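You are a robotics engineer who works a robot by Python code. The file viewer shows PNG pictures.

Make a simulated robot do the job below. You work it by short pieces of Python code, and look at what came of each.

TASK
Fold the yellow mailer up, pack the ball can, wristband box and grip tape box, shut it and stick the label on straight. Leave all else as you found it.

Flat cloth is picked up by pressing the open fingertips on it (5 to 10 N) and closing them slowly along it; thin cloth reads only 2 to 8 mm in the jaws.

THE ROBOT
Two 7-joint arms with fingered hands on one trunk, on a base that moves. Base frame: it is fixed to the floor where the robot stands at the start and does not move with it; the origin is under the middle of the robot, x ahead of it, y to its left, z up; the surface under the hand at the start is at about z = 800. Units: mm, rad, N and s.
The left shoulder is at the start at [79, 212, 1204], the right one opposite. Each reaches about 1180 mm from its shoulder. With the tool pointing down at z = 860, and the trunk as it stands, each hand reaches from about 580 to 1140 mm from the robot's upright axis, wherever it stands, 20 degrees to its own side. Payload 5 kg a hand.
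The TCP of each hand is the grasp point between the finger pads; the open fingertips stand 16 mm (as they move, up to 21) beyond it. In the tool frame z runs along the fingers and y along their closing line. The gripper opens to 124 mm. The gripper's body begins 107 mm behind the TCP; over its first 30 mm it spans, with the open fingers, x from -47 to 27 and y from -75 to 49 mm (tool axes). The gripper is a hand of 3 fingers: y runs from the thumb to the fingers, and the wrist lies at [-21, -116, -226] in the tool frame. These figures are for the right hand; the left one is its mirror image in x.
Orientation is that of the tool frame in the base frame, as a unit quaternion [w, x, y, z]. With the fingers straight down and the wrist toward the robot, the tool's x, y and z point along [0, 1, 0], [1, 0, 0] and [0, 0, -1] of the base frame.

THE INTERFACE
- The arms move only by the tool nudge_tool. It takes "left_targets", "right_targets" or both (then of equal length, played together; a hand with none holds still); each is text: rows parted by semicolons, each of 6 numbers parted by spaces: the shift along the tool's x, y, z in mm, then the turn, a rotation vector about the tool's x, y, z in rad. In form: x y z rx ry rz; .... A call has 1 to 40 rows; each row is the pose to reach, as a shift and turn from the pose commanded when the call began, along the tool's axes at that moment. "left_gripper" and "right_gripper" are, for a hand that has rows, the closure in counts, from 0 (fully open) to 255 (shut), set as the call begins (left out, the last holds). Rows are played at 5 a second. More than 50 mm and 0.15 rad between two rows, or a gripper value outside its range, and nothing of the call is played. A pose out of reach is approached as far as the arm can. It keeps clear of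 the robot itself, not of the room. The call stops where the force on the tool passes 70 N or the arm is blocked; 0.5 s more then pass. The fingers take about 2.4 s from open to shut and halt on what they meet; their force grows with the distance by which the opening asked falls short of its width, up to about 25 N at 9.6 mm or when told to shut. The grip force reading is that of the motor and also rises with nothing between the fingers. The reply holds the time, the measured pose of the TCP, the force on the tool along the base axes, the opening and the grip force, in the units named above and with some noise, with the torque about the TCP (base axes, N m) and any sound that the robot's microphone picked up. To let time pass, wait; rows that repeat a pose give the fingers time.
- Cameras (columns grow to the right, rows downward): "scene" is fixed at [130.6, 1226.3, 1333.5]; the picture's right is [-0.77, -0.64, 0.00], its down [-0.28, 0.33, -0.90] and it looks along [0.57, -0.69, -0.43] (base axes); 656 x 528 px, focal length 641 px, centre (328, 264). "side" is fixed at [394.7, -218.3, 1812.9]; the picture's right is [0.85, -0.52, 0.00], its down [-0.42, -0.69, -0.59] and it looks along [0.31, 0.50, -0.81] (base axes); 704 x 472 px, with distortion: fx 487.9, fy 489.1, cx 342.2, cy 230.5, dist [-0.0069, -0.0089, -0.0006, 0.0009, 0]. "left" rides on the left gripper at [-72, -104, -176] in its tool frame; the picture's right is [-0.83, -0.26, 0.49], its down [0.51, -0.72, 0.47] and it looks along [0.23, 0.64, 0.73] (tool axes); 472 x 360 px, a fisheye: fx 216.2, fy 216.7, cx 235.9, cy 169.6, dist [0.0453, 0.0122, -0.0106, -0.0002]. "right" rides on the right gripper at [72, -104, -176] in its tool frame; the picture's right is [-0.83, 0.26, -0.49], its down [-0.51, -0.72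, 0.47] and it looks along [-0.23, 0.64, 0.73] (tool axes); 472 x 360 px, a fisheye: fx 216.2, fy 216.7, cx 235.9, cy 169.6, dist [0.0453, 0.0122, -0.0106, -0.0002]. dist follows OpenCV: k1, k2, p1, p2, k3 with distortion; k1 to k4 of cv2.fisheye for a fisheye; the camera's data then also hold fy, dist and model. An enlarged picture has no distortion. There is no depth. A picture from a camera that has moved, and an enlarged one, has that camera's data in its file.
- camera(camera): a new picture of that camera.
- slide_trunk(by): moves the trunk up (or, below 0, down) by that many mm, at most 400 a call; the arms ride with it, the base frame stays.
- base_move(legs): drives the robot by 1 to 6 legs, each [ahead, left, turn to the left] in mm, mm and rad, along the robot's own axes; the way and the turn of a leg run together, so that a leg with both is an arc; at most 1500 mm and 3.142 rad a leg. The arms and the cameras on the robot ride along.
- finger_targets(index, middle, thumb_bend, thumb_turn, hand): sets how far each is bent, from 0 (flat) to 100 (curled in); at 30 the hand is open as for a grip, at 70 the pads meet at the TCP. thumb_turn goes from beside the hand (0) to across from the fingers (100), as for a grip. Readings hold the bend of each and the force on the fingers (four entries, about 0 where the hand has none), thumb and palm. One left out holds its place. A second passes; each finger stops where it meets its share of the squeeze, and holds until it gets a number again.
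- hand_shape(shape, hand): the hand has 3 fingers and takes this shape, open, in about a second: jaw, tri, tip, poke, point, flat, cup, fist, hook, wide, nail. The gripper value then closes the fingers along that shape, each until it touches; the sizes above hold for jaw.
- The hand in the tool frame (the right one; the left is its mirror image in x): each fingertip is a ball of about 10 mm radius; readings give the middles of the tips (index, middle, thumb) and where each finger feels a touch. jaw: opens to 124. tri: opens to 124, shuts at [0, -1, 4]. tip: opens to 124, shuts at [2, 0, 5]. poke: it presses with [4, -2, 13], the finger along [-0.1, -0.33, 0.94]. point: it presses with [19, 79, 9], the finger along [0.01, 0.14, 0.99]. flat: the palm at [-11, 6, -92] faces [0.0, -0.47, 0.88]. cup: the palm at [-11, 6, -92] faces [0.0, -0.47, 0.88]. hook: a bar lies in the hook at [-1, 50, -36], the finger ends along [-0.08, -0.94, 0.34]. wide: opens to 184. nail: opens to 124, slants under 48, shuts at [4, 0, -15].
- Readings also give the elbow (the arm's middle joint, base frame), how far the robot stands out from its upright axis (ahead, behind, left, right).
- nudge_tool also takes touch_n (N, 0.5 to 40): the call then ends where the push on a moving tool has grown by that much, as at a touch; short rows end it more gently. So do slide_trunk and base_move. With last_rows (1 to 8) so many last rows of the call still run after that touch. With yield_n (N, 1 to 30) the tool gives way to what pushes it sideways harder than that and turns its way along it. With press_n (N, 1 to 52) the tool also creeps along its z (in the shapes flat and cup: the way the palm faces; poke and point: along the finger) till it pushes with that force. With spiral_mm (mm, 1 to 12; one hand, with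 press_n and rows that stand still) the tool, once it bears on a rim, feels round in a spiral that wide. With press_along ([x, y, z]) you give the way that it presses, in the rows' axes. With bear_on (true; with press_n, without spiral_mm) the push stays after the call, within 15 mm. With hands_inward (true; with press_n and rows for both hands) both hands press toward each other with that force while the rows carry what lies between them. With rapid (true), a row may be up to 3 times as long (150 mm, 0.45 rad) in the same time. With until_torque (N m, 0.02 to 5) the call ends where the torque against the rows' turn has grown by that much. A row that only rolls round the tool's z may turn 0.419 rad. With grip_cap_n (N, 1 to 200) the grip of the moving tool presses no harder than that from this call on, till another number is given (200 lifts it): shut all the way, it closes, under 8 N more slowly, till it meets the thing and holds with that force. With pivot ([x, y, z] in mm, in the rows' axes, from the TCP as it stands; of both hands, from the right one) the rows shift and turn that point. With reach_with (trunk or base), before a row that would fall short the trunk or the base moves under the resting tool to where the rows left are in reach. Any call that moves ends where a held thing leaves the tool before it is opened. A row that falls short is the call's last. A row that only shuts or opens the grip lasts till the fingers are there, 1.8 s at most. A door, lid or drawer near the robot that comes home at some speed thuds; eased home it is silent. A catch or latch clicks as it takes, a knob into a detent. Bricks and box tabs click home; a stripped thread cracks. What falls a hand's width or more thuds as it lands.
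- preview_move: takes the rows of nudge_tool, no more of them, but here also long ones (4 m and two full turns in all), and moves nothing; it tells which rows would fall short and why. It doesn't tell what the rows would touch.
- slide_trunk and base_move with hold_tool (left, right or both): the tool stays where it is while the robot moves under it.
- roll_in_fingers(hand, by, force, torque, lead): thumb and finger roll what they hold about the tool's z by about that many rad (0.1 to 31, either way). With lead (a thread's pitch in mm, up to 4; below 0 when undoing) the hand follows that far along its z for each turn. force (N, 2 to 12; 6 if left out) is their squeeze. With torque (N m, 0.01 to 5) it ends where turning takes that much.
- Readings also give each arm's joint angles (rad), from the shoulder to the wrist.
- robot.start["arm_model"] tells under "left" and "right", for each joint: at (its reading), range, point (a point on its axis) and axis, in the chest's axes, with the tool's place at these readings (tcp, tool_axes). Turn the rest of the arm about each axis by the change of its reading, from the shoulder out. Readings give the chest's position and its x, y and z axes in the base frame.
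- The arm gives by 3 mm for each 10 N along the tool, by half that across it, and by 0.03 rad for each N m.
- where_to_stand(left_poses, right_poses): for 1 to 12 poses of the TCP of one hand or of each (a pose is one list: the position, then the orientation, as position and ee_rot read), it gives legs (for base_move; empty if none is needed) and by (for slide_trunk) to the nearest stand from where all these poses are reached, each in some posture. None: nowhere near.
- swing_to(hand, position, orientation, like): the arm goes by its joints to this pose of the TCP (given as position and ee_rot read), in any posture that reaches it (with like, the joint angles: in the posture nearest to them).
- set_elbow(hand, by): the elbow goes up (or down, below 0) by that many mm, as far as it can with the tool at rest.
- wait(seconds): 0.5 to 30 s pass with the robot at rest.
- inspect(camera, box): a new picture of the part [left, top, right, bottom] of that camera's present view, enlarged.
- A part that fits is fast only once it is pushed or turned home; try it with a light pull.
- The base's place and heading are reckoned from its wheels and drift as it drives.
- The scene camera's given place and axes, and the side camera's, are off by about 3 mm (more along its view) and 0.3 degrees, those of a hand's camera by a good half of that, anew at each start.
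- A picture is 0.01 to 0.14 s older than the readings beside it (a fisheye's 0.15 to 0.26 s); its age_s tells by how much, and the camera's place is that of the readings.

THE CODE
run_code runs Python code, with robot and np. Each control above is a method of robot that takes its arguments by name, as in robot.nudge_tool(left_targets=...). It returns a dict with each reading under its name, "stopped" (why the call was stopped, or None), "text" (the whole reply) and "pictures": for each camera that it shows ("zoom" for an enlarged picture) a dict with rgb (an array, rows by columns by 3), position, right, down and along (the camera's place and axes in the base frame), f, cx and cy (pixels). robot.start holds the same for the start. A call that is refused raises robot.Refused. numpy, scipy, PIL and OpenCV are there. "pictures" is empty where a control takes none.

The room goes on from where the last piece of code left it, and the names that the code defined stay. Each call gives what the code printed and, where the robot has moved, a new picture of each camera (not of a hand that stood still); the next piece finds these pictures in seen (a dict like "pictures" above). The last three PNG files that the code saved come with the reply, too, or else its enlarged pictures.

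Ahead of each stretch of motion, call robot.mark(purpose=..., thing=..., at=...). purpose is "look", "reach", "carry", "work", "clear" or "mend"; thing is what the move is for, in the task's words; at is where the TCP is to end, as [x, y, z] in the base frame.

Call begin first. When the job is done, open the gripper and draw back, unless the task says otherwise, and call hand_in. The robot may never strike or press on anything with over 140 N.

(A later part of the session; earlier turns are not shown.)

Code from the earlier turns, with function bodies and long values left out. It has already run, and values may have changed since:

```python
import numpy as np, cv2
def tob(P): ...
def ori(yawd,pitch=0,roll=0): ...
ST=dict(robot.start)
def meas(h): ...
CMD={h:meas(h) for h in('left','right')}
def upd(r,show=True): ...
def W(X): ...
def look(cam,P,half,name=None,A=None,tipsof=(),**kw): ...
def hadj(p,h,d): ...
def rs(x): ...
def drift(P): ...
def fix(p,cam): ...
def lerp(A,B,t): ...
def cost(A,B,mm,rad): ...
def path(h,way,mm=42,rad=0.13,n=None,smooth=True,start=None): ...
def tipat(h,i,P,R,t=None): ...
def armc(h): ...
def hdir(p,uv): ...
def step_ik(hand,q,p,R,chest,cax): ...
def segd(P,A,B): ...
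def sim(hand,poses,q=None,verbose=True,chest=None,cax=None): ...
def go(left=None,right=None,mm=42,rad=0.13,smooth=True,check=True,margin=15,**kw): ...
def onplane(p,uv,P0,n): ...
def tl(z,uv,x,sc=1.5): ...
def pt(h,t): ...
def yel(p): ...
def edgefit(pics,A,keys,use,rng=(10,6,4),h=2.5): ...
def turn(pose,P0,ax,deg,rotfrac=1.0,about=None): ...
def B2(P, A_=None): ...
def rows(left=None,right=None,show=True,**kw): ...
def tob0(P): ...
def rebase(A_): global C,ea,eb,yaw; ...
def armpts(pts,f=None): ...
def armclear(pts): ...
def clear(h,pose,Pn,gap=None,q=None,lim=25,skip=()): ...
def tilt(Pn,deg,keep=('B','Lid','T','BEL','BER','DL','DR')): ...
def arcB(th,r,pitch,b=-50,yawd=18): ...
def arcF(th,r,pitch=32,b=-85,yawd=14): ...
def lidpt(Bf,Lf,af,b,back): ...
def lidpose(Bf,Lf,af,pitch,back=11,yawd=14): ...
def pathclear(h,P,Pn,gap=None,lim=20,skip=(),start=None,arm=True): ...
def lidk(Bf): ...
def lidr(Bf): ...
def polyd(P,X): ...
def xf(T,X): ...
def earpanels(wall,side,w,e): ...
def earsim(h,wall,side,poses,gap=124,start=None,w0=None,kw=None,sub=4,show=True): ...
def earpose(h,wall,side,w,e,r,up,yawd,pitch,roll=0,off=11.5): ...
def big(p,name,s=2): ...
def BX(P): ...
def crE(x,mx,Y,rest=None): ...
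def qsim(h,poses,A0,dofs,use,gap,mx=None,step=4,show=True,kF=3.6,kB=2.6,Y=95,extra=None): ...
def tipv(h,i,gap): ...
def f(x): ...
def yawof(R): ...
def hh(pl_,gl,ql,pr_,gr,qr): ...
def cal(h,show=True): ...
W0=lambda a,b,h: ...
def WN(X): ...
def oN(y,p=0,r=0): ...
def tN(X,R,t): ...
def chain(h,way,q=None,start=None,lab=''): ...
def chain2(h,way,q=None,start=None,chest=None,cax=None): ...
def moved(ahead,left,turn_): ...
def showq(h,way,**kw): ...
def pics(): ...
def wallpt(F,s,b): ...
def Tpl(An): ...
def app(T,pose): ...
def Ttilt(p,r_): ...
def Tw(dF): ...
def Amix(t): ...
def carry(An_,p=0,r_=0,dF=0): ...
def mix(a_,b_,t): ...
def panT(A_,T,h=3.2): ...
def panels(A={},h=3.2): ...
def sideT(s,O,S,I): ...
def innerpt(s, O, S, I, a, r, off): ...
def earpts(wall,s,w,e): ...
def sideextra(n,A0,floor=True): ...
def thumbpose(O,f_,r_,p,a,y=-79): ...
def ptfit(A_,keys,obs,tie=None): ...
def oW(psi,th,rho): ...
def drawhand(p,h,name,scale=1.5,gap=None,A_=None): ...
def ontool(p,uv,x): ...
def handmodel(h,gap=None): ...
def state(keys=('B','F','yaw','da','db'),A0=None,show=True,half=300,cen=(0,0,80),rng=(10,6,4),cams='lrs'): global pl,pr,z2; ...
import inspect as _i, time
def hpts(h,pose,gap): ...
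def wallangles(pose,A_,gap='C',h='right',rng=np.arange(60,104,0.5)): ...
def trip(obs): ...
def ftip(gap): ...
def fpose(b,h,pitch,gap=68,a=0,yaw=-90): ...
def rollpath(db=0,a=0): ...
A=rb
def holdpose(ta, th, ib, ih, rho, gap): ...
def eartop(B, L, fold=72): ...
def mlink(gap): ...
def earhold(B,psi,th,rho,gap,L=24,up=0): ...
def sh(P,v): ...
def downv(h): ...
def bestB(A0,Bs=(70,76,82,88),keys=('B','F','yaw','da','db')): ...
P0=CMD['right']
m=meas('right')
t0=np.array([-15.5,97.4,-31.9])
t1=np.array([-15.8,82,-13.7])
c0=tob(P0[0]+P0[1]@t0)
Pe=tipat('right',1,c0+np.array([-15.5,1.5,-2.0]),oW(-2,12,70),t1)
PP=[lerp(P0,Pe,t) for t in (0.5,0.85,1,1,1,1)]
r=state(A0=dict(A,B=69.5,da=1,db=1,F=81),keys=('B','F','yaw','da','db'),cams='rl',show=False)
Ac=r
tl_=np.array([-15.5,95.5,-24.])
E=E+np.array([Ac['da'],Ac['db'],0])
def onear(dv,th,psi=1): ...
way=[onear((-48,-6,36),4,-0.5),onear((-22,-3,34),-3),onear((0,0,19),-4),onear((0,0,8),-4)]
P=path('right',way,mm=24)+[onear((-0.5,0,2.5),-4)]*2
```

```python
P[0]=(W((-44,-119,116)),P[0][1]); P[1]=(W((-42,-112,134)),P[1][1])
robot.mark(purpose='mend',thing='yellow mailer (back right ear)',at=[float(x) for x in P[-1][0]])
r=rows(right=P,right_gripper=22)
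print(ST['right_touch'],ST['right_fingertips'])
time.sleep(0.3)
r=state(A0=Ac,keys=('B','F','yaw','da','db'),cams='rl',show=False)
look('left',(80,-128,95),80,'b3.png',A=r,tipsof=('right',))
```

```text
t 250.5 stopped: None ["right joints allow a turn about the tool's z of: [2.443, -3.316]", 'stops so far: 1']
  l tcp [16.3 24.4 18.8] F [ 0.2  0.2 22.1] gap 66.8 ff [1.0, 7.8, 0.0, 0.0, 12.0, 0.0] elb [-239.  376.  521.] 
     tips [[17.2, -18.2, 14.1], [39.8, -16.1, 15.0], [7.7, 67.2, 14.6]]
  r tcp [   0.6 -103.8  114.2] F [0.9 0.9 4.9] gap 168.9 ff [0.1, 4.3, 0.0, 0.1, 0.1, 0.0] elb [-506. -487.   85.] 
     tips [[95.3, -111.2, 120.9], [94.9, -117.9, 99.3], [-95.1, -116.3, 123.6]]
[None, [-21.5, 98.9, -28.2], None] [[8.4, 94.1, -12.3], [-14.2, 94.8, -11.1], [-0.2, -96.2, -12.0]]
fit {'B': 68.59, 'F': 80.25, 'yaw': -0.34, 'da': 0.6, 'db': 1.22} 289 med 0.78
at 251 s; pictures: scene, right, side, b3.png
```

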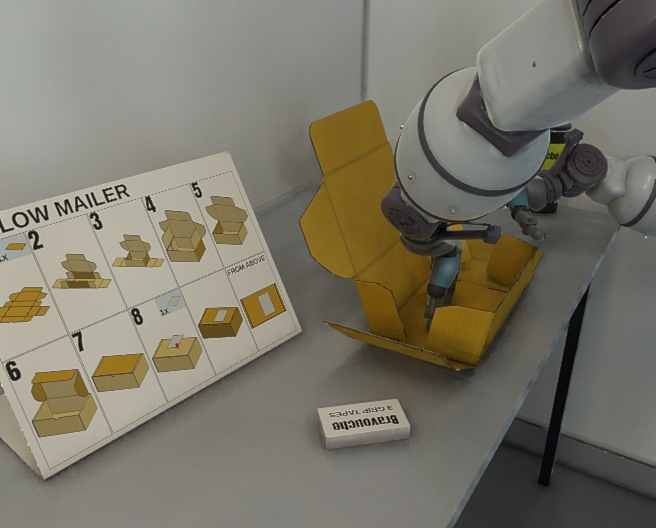

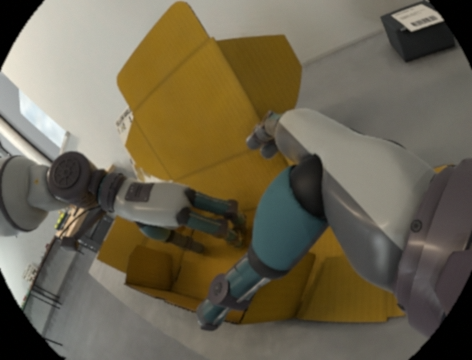

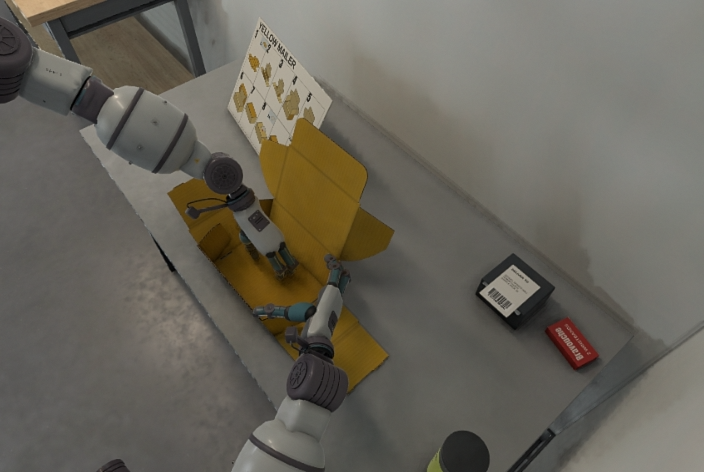

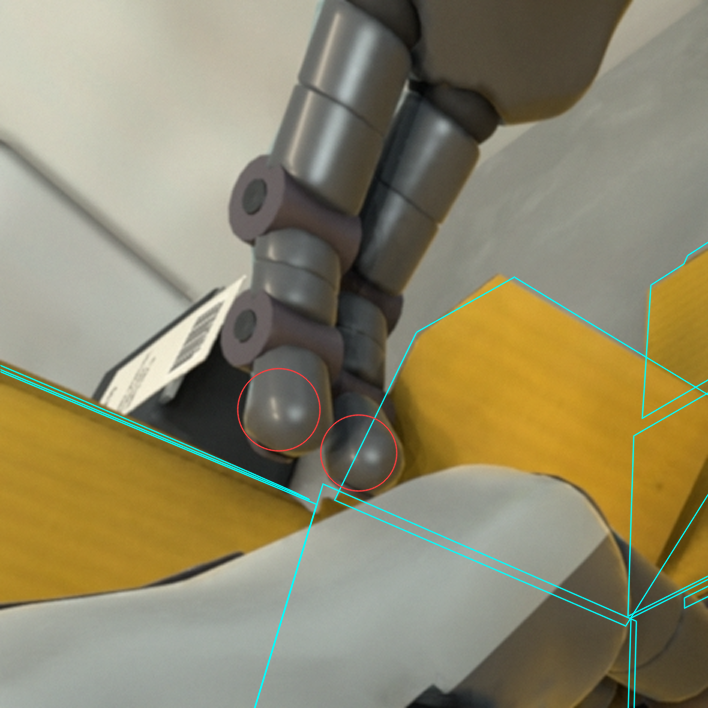

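```python
cal('right')
P0=CMD['right']
tl_=np.array([-15.5,97.5,-27.])
c0=tob(P0[0]+P0[1]@tl_); print(c0)
seq=[(-4,-0.5,-4),(-9,-0.5,-4),(-14,-0.5,-4),(-19,-0.5,-3.5),(-24,-0.6,-1.5),(-28,-1,1.5),(-31,-1.5,5.5),(-31.5,-1.8,9),(-31.5,-2,11),(-31.5,-2,11)]
PP=[tipat('right',1,c0+np.array([da,0,dh]),oW(1+1.5*min(1,-da/30),th,70),tl_) for da,dh,th in seq]
for p_ in PP: print(tob(p_[0]+p_[1]@np.array(ST['right_fingertips'][2])).round(0),end=' ')
c=pathclear('right',PP,panels(dict(A,B=88,F=80),1.6),168,lim=10,skip=('B','Lid','BER','DR')); print(c)
if min([v[0] for v in c.values()]+[99])>=0:
    robot.mark(purpose='work',thing='yellow mailer (back wall upright by its ear)',at=[float(x) for x in PP[-1][0]])
    r=rows(right=PP)
    print(ST['right_touch'],ST['right_fingertips'])
    time.sleep(0.3)
    r=state(A0=dict(Ac,B=86,F=80),keys=('B','F','yaw','da','db'),cams='rl',rng=(16,8,4))
    look('left',(0,-128,95),120,'b3.png',A=r,tipsof=('right',))
```

```text
cmd-meas right [ 0.3  0.  -1.6]
[  98.35505523 -133.15855823  101.77311747]
[ -99. -118.  124.] [-104. -119.  124.] [-109. -120.  124.] [-114. -120.  122.] [-120. -121.  115.] [-124. -122.  105.] [-127. -122.   91.] [-127. -122.   79.] [-126. -122.   72.] [-126. -122.   72.] {'F:thumb': (1, 8), 'FER:thumb': (3, 8)}
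t 253.1 stopped: None ["right joints allow a turn about the tool's z of: [2.618, -3.142]", 'stops so far: 1']
  l tcp [17.2 23.5 18.2] F [ 0.2 -0.3 21.4] gap 68.3 ff [1.9, 8.1, 0.1, 0.0, 10.5, 0.0] elb [-236.  377.  518.] 
     tips [[17.3, -21.7, 13.1], [41.4, -15.2, 12.9], [8.3, 67.4, 13.8]]
  r tcp [ -31.1 -107.3   89. ] F [0.7 1.5 7.8] gap 168.9 ff [0.1, 7.4, 0.0, 0.1, 0.1, 0.0] elb [-551. -508.   90.] 
     tips [[58.9, -112.5, 119.7], [64.1, -119.9, 96.7], [-125.6, -122.3, 73.6]]
[None, [-24.1, 98.3, -27.8], None] [[8.4, 94.1, -12.3], [-16.3, 94.3, -11.3], [-0.2, -96.2, -12.0]]
fit {'B': 85.9, 'F': 81.26, 'yaw': 0.08, 'da': -0.16, 'db': 1.59} 247 med 0.43
at 253 s; pictures: scene, right, side, a3.png, a2.png, b3.png
```

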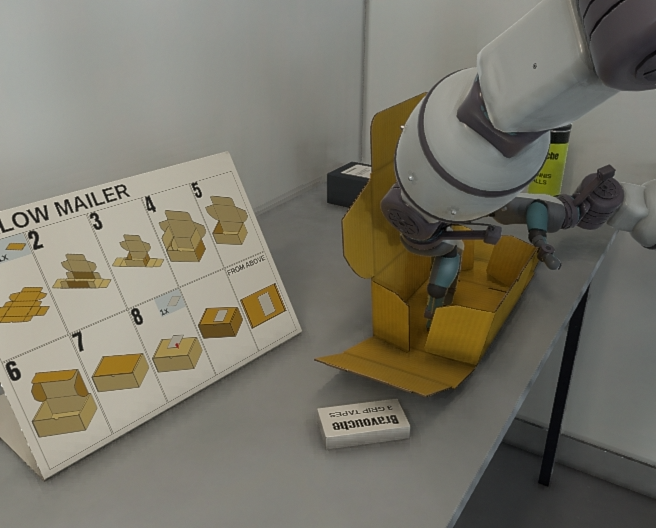

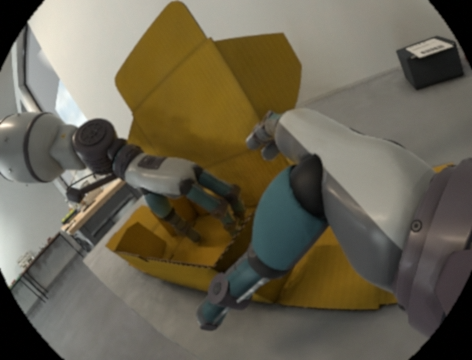

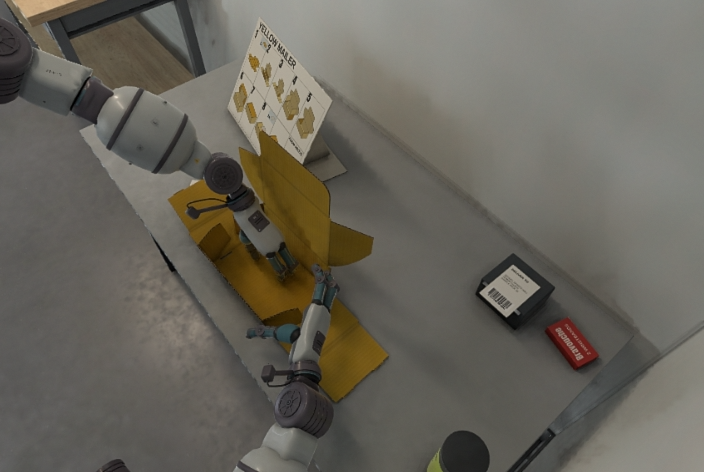

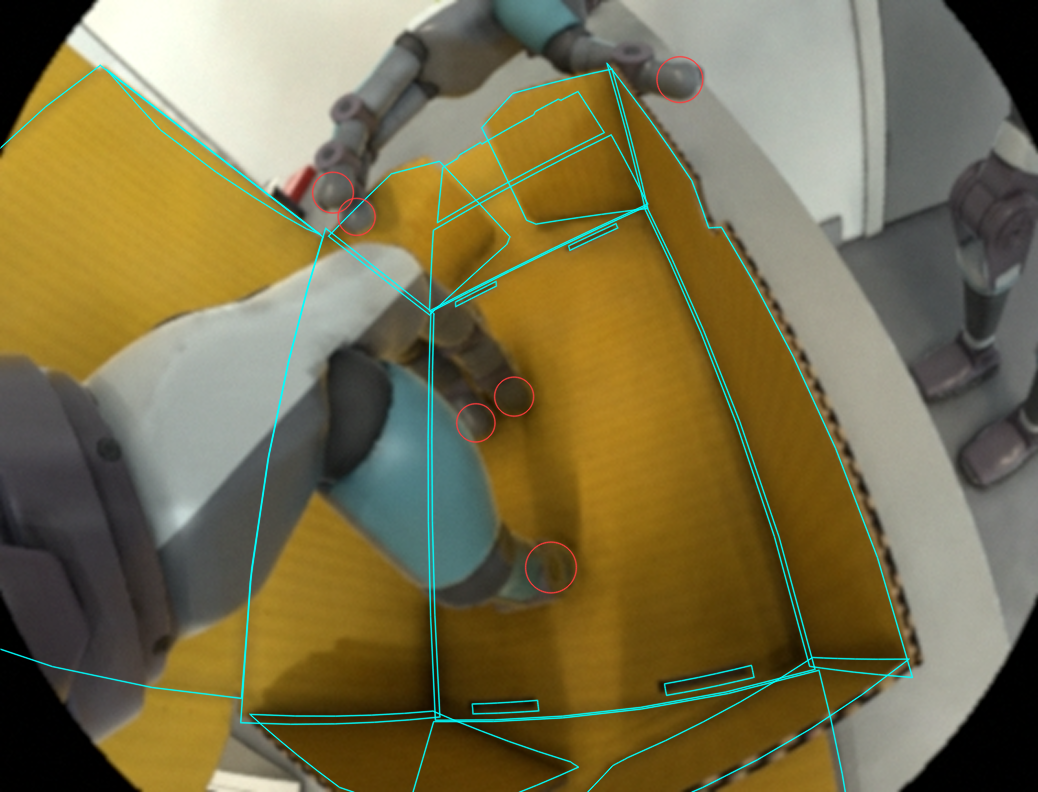

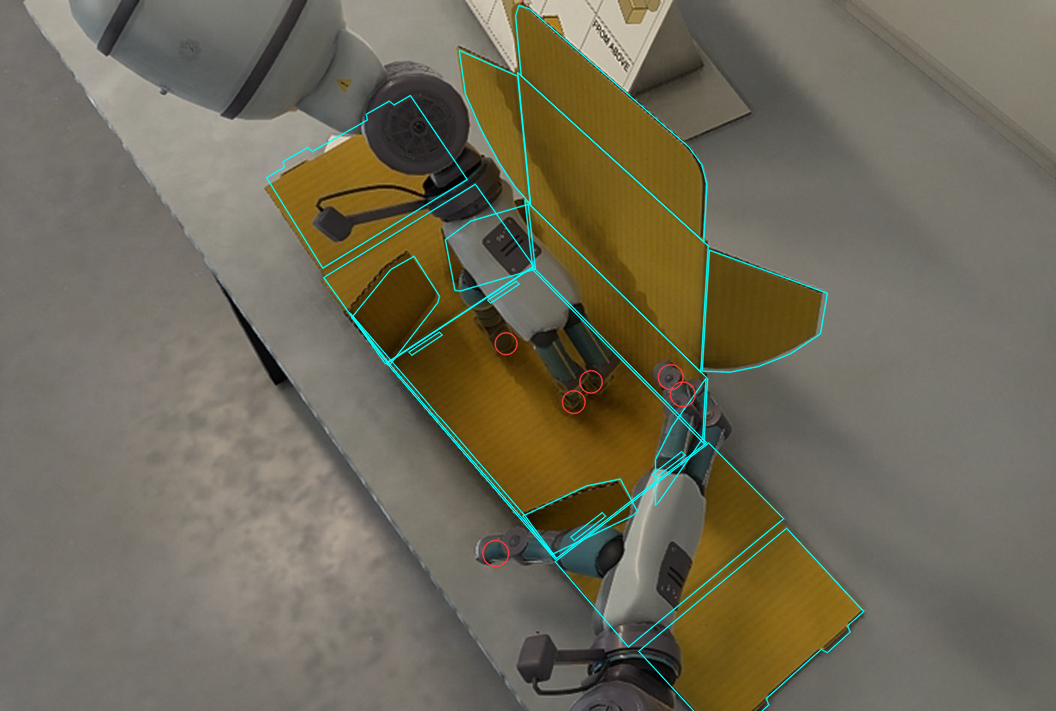

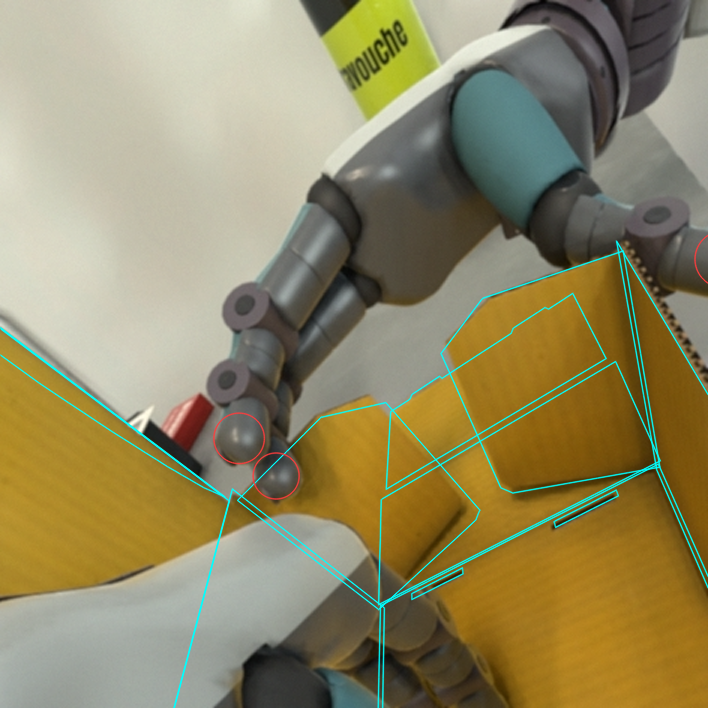

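```python
Ac=r
cal('right');cal('left')
P0=CMD['right']; c1=tob(P0[0]+P0[1]@tl_); print(c1,c0)
seq=[(-31.5,-3.5,11),(-31.5,-4.5,8.5),(-31,-4.5,5.5),(-28,-4,2),(-24,-3.6,-0.5),(-19.5,-3.5,-2),(-16,-3.5,-2)]
PR=[tipat('right',1,c0+np.array([da,0,dh]),oW(1+1.5*min(1,-da/30),th,70),tl_) for da,dh,th in seq]
tr=[(W((12,30,95)),ori(-80,0,0)),(W((2,66,150)),ori(-84,6,0)),(W((-3,200,172)),ori(-88,18,0)),(W((-3,325,170)),ori(-90,27,0)),fpose(338,140,30)]
PL=path('left',tr)
PR=PR+[PR[-1]]*(len(PL)-len(PR))
print(len(PL),pathclear('left',PL,panels(dict(Ac,OL=29),1.6),68,lim=22))
print(pathclear('right',PR,panels(dict(Ac,B=80),1.6),168,lim=10,skip=('B','Lid','BER','DR')))
```

```text
cmd-meas right [-0.7  0.9 -2.7]
cmd-meas left [-2.   1.7 -9.3]
[  65.93021699 -133.31850429  100.6807925 ] [  98.35505523 -133.15855823  101.77311747]
12 {'base:thumb': (11, 1), 'base:middle': (12, 1), 'base:index': (12, 1)}
{'F:thumb': (4, 2), 'FER:thumb': (5, 3)}
at 253 s; pictures: scene, side
```

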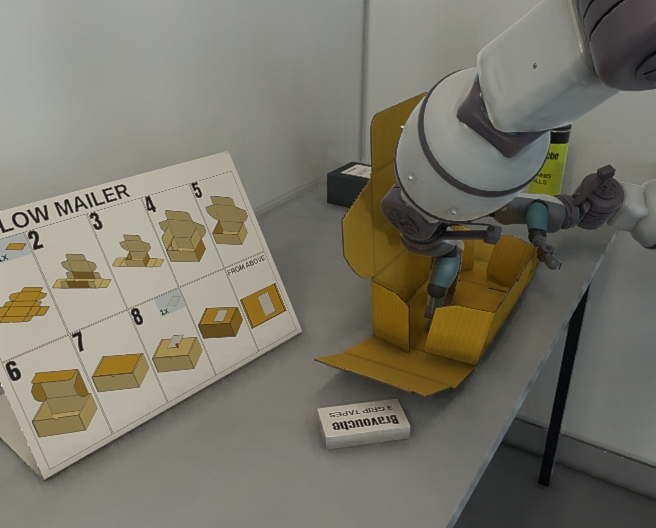

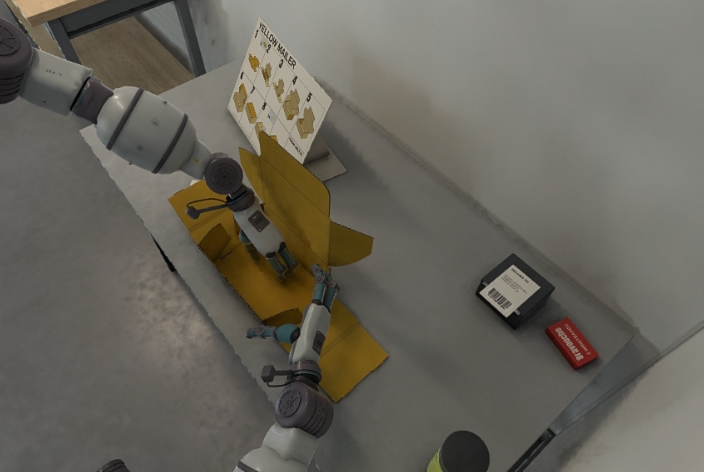

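```python
robot.mark(purpose='reach',thing='yellow mailer (left side flap)',at=[float(x) for x in PL[-1][0]])
r=rows(left=PL,right=PR)
print(ST['right_touch'],ST['right_fingertips'])
time.sleep(0.3)
r=state(A0=dict(Ac,B=77,F=80,OL=27),keys=('B','F','yaw','da','db'),cams='rl',rng=(16,8,4),cen=(0,80,80))
```

```text
t 256.6 stopped: None ["left joints allow a turn about the tool's z of: [4.363, -1.745]", "right joints allow a turn about the tool's z of: [2.443, -3.316]", 'stops so far: 1']
  l tcp [ -2.3 379.8 119.9] F [ 0.1 -0.  -0.2] gap 67.6 ff [0.0, 0.0, 0.0, 0.0, 0.0, 0.0] elb [-355.  464.  457.] 
     tips [[-10.7, 338.8, 137.6], [14.4, 339.2, 138.2], [-3.2, 416.0, 94.7]]
  r tcp [ -12.3 -107.2  111.2] F [ 0.9 -1.3 12.7] gap 169.0 ff [0.0, 12.4, 0.1, 0.0, 0.0, 0.0] elb [-521. -500.   86.] 
     tips [[82.2, -112.6, 121.8], [82.3, -120.1, 98.3], [-108.0, -121.8, 116.7]]
[None, [-22.9, 98.2, -26.8], None] [[8.4, 94.1, -12.3], [-16.3, 94.3, -11.3], [-0.2, -96.2, -12.0]]
fit {'B': 75.73, 'F': 80.89, 'yaw': 0.02, 'da': -0.06, 'db': 2.83} 341 med 0.67
at 257 s; pictures: scene, right, left, side, a1.png, a3.png, a2.png
```

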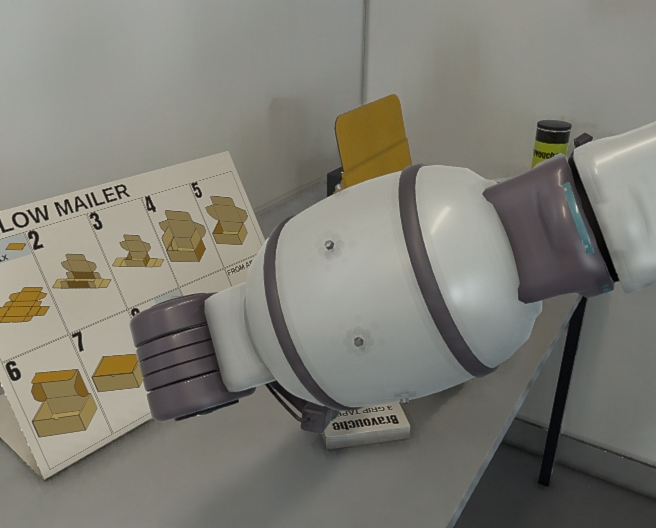

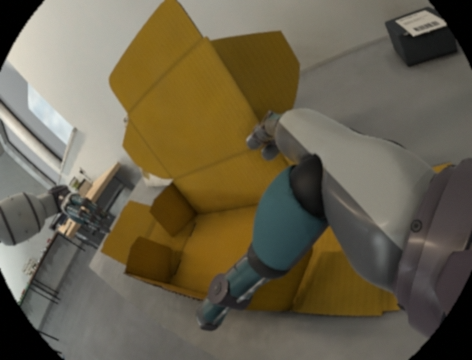

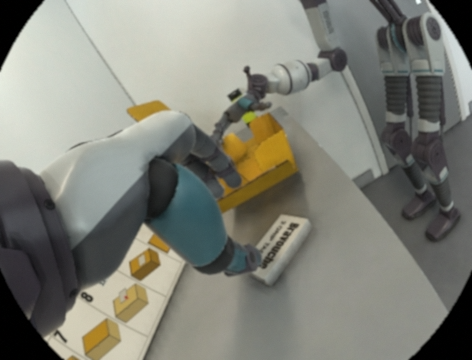

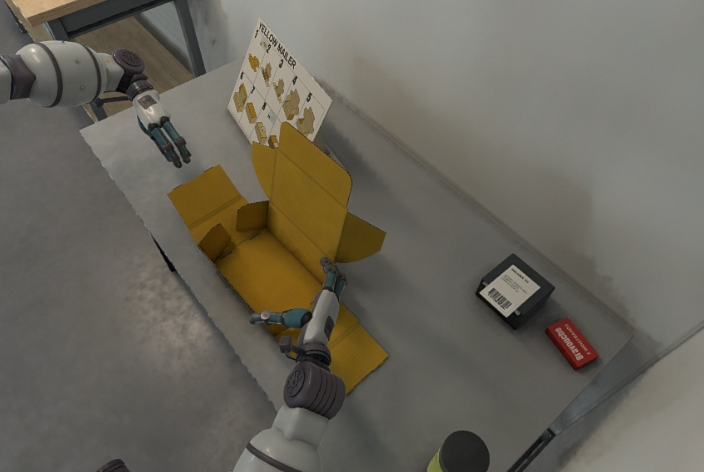

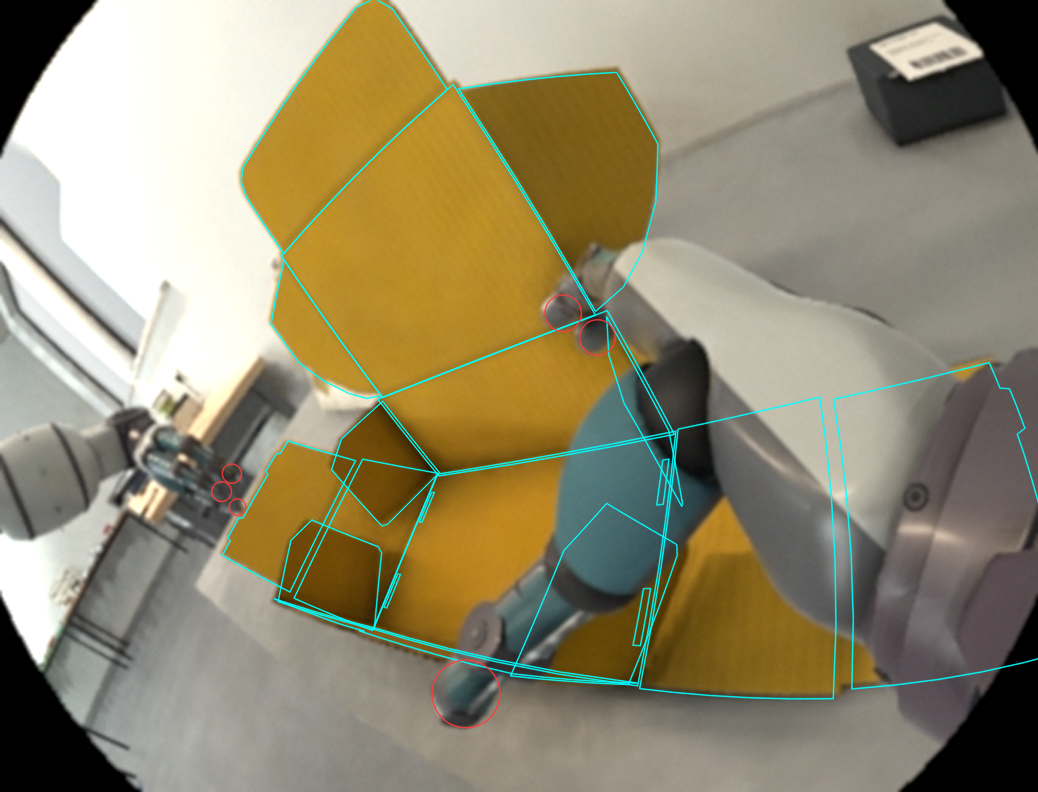

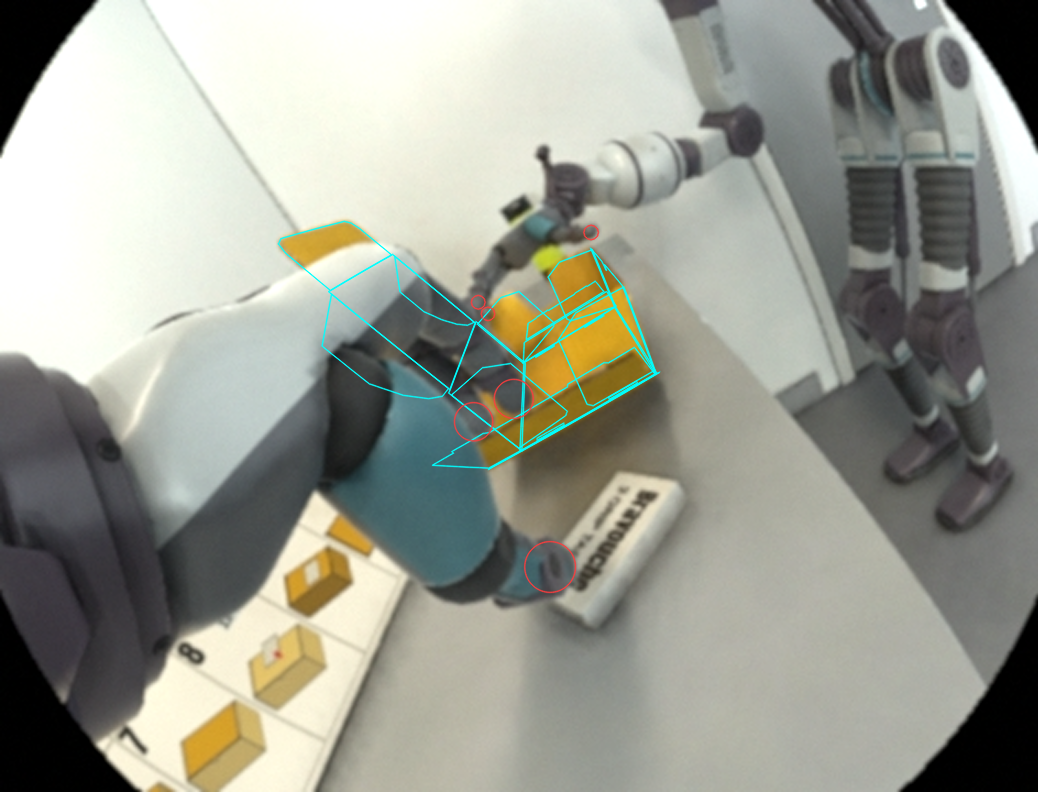

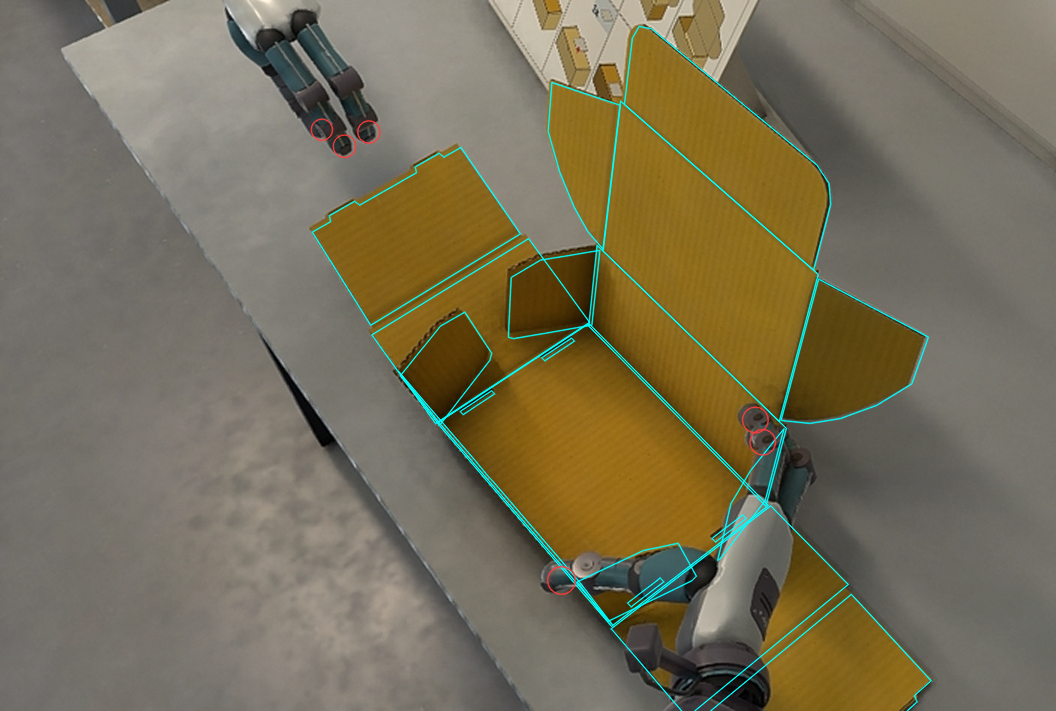

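```python
Ac=r; DB=2.5
pts=[(327+DB,112),(317+DB,86)]
for O,ph in ((28,12),(35,15),(43,17),(51,18),(59,19),(66,20)):
    e=innerpt(1,O,ph/2,ph/2,0,94,0); pts.append((e[1]+15.5+DB,e[2]-23))
for O,ph,r_ in ((72,20,71),(77,20,70),(81,20,69.5),(84,20,69),(86,21,68.5),(87,21,68),(87.5,21,68),(87.5,21,68)):
    e=innerpt(1,O,ph*0.55,ph*0.45,0,r_,11.6); pts.append((e[1]+DB+1,e[2]))
print(np.round(pts).tolist())
PL=[fpose(b,h,30,a=0) for b,h in pts]
cal('right')
seq=[(-19.5,-3.5,-2),(-24,-3.5,-0.5),(-28,-3.5,2),(-31,-3.5,5.5),(-32.5,-3.5,8.5),(-33,-3.5,11),(-33,-3.5,11)]
print(tob(CMD['right'][0]+CMD['right'][1]@tl_)-c0)
PRs=[tipat('right',1,c0+np.array([da,0,dh]),oW(1+1.5*min(1,-da/30),th,70),tl_) for da,dh,th in seq]
PR=[CMD['right']]*(len(PL)-len(PRs))+PRs
robot.mark(purpose='work',thing='yellow mailer (raise the left side wall)',at=[float(x) for x in PL[-1][0]])
r=rows(left=PL,right=PR)
print(ST['right_touch'],ST['left_touch'])
time.sleep(0.3)
r=state(A0=dict(Ac,B=86,F=80,OL=87,SL=11,IL=9,BEL=88,FEL=88),keys=('B','F','yaw','da','db'),cams='rl',rng=(16,8,4),cen=(0,60,90))
```

```text
[[330.0, 112.0], [320.0, 86.0], [310.0, 89.0], [291.0, 111.0], [269.0, 132.0], [245.0, 148.0], [218.0, 160.0], [194.0, 168.0], [172.0, 172.0], [157.0, 174.0], [145.0, 175.0], [136.0, 175.0], [129.0, 174.0], [126.0, 174.0], [124.0, 174.0], [124.0, 174.0]]
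cmd-meas right [-3.3  1.6 -5.3]
[-15.5645802    0.28627856  -2.64743062]
t 261.0 stopped: None ["left joints allow a turn about the tool's z of: [4.712, -1.222]", "right joints allow a turn about the tool's z of: [2.618, -3.142]", 'stops so far: 1']
  l tcp [ -2.7 165.5 154.8] F [0.7 0.9 0.8] gap 68.9 ff [0.0, 0.5, 0.1, 0.0, 0.1, 0.0] elb [-364.  477.  487.] 
     tips [[-11.1, 124.5, 172.5], [13.3, 124.7, 173.3], [-1.9, 203.0, 128.4]]
  r tcp [ -30.7 -107.8   91.6] F [-1.1 -0.4 11. ] gap 168.8 ff [0.0, 10.6, 0.0, 0.0, 0.0, 0.0] elb [-548. -515.   88.] 
     tips [[59.9, -112.9, 120.7], [64.4, -120.3, 97.5], [-125.4, -122.9, 77.9]]
[None, [-23.1, 98.1, -26.6], None] [None, [16.1, 66.6, -2.0], None]
fit {'B': 86.8, 'F': 74.4, 'yaw': 0.05, 'da': 0.21, 'db': 0.3} 270 med 0.7
at 261 s; pictures: scene, right, left, side, a1.png, a3.png, a2.png
```

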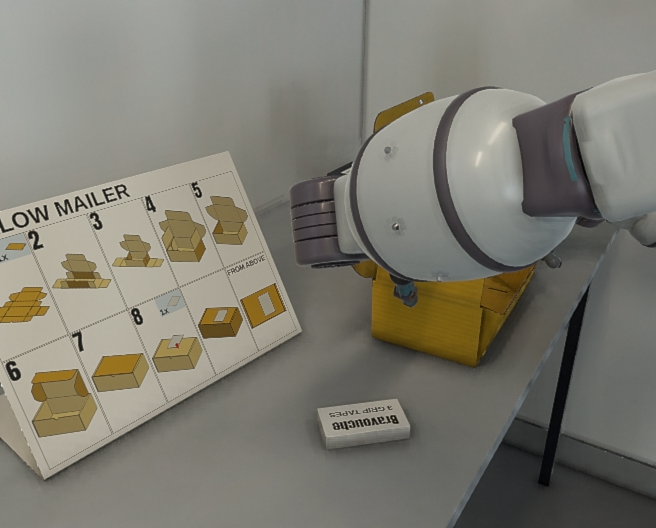

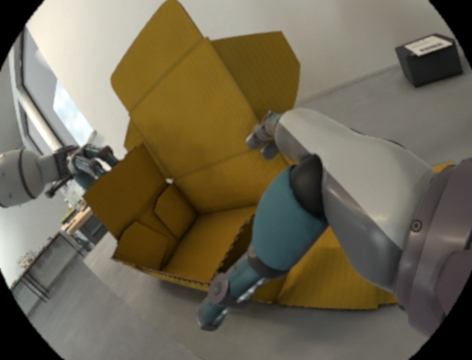

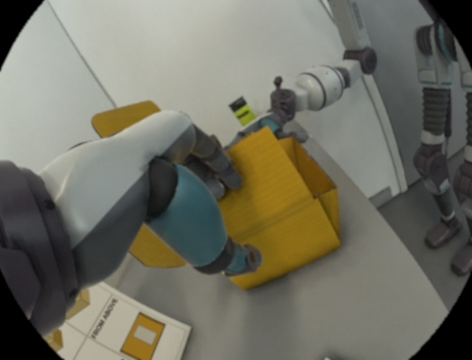

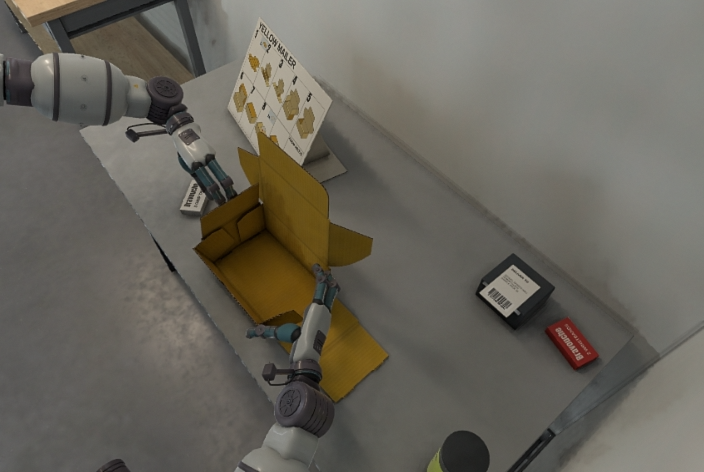

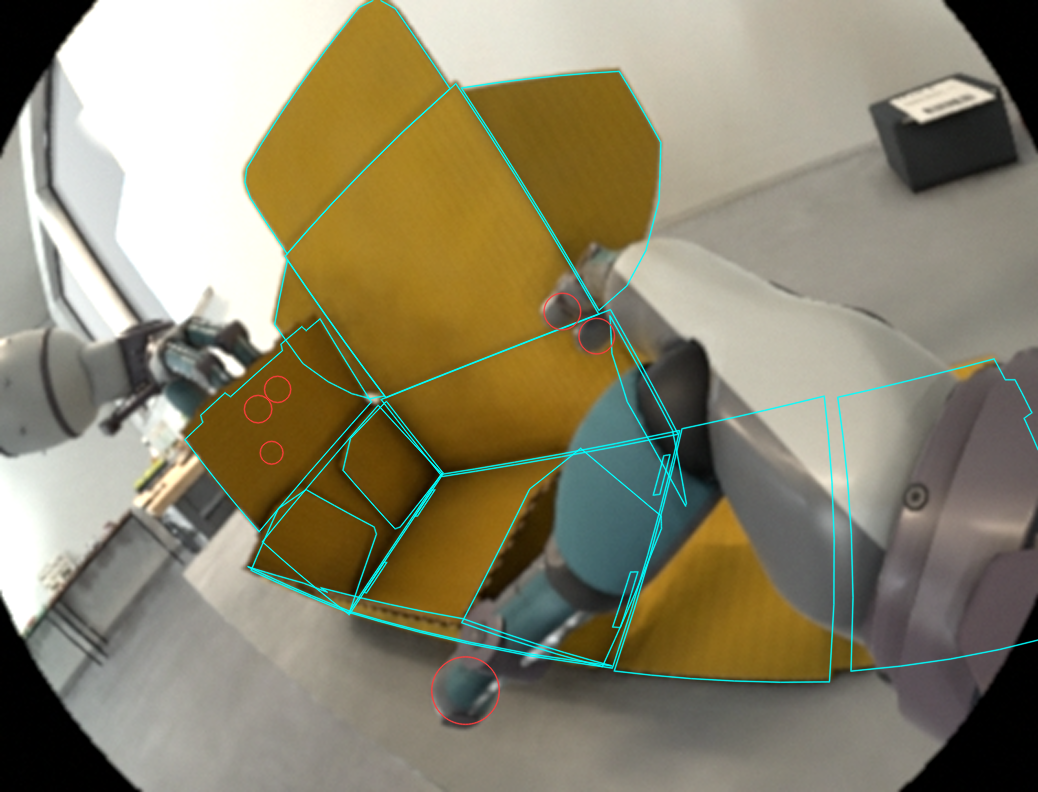

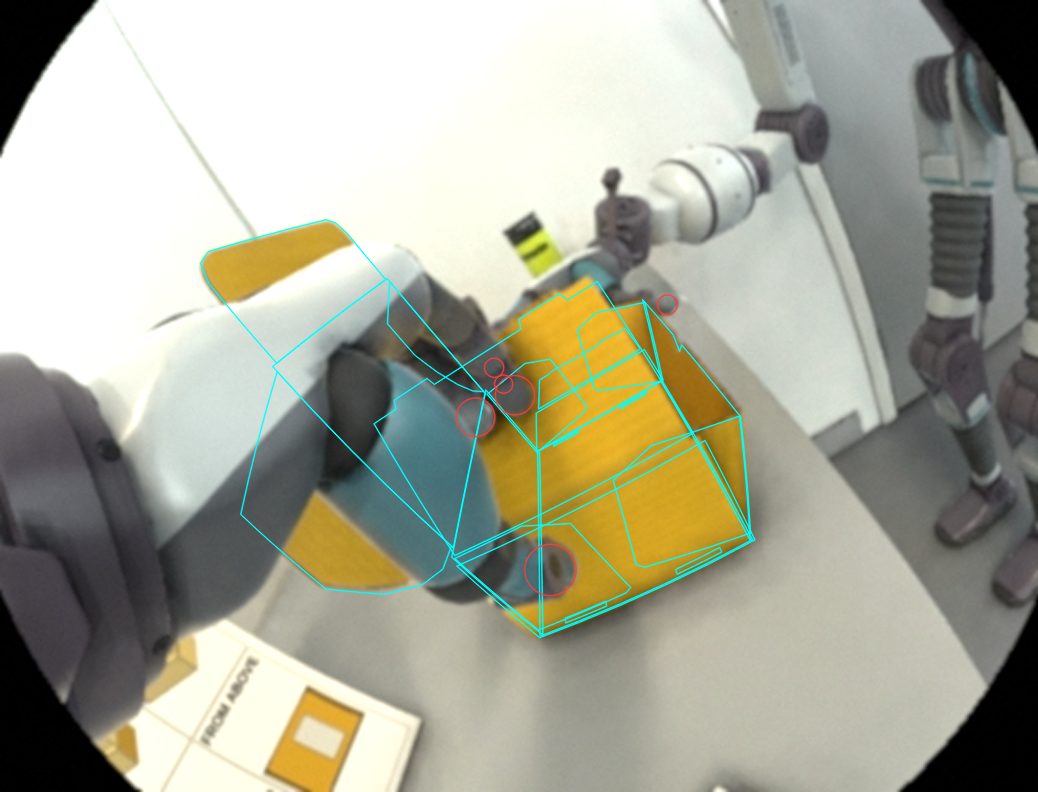

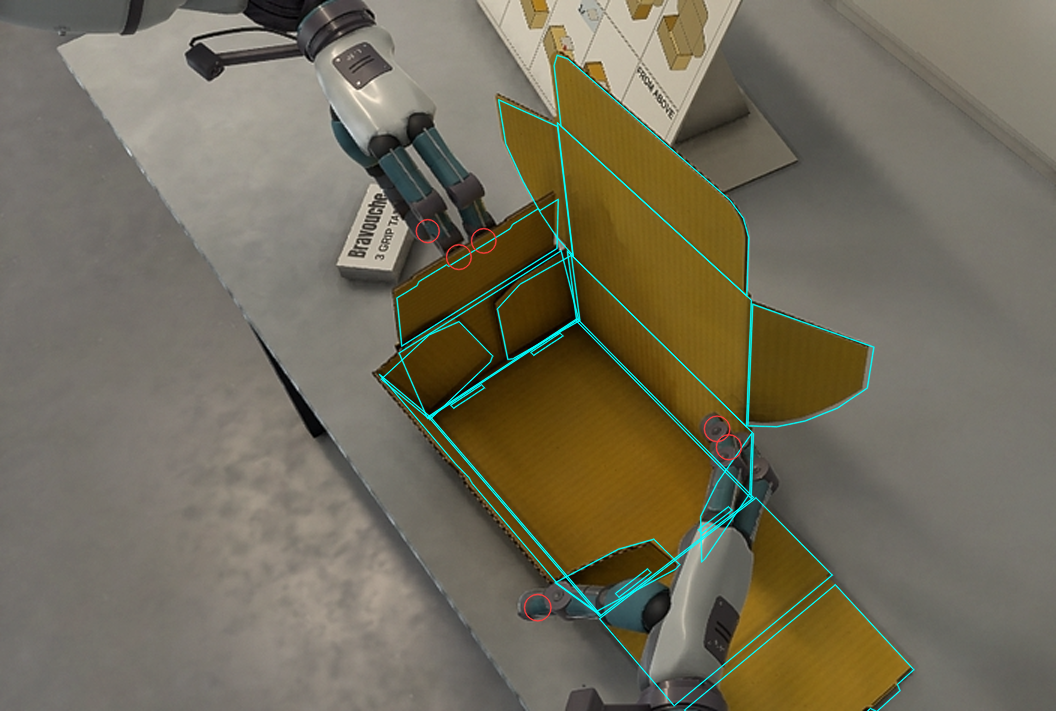

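```python
Ac=r
robot.mark(purpose='work',thing='yellow mailer (front wall upright)',at=[float(x) for x in meas('right')[0]])
r_=robot.finger_targets(thumb_bend=28,hand='right'); upd(r_)
print(ST['right_touch'],ST['right_fingertips'],ST['right_bend'])
time.sleep(0.3)
r=state(A0=dict(Ac,F=85),keys=('B','F','yaw','da','db'),cams='rl',rng=(16,8,4),cen=(0,60,90))
```

```text
t 262.2 stopped: None ['stops so far: 1']
  l tcp [ -2.7 166.  154.5] F [-0.4 -1.  -0.3] gap 67.9 ff [0.0, 0.5, 0.0, 0.0, 0.0, 0.0] elb [-364.  477.  487.] 
     tips [[-11.1, 125.0, 172.2], [13.1, 126.3, 171.9], [-1.9, 203.6, 128.1]]
  r tcp [ -30.8 -107.5   91.5] F [-1.4 -1.4 10.4] gap 147.2 ff [0.0, 10.6, 0.0, 0.0, 0.2, 0.0] elb [-548. -515.   88.] 
     tips [[59.7, -112.6, 120.6], [64.1, -119.2, 98.1], [-92.5, -114.8, 63.7]]
[None, [-22.9, 98.7, -26.4], None] [[8.4, 94.1, -12.3], [-15.4, 94.0, -10.8], [-16.7, -65.9, 1.0]] [20.0, 20.0, 13.0, 100.0]
fit {'B': 87.0, 'F': 90.55, 'yaw': 0.17, 'da': 0.14, 'db': 1.25} 344 med 0.86
at 262 s; pictures: scene, right, side, a1.png, a3.png, a2.png
```

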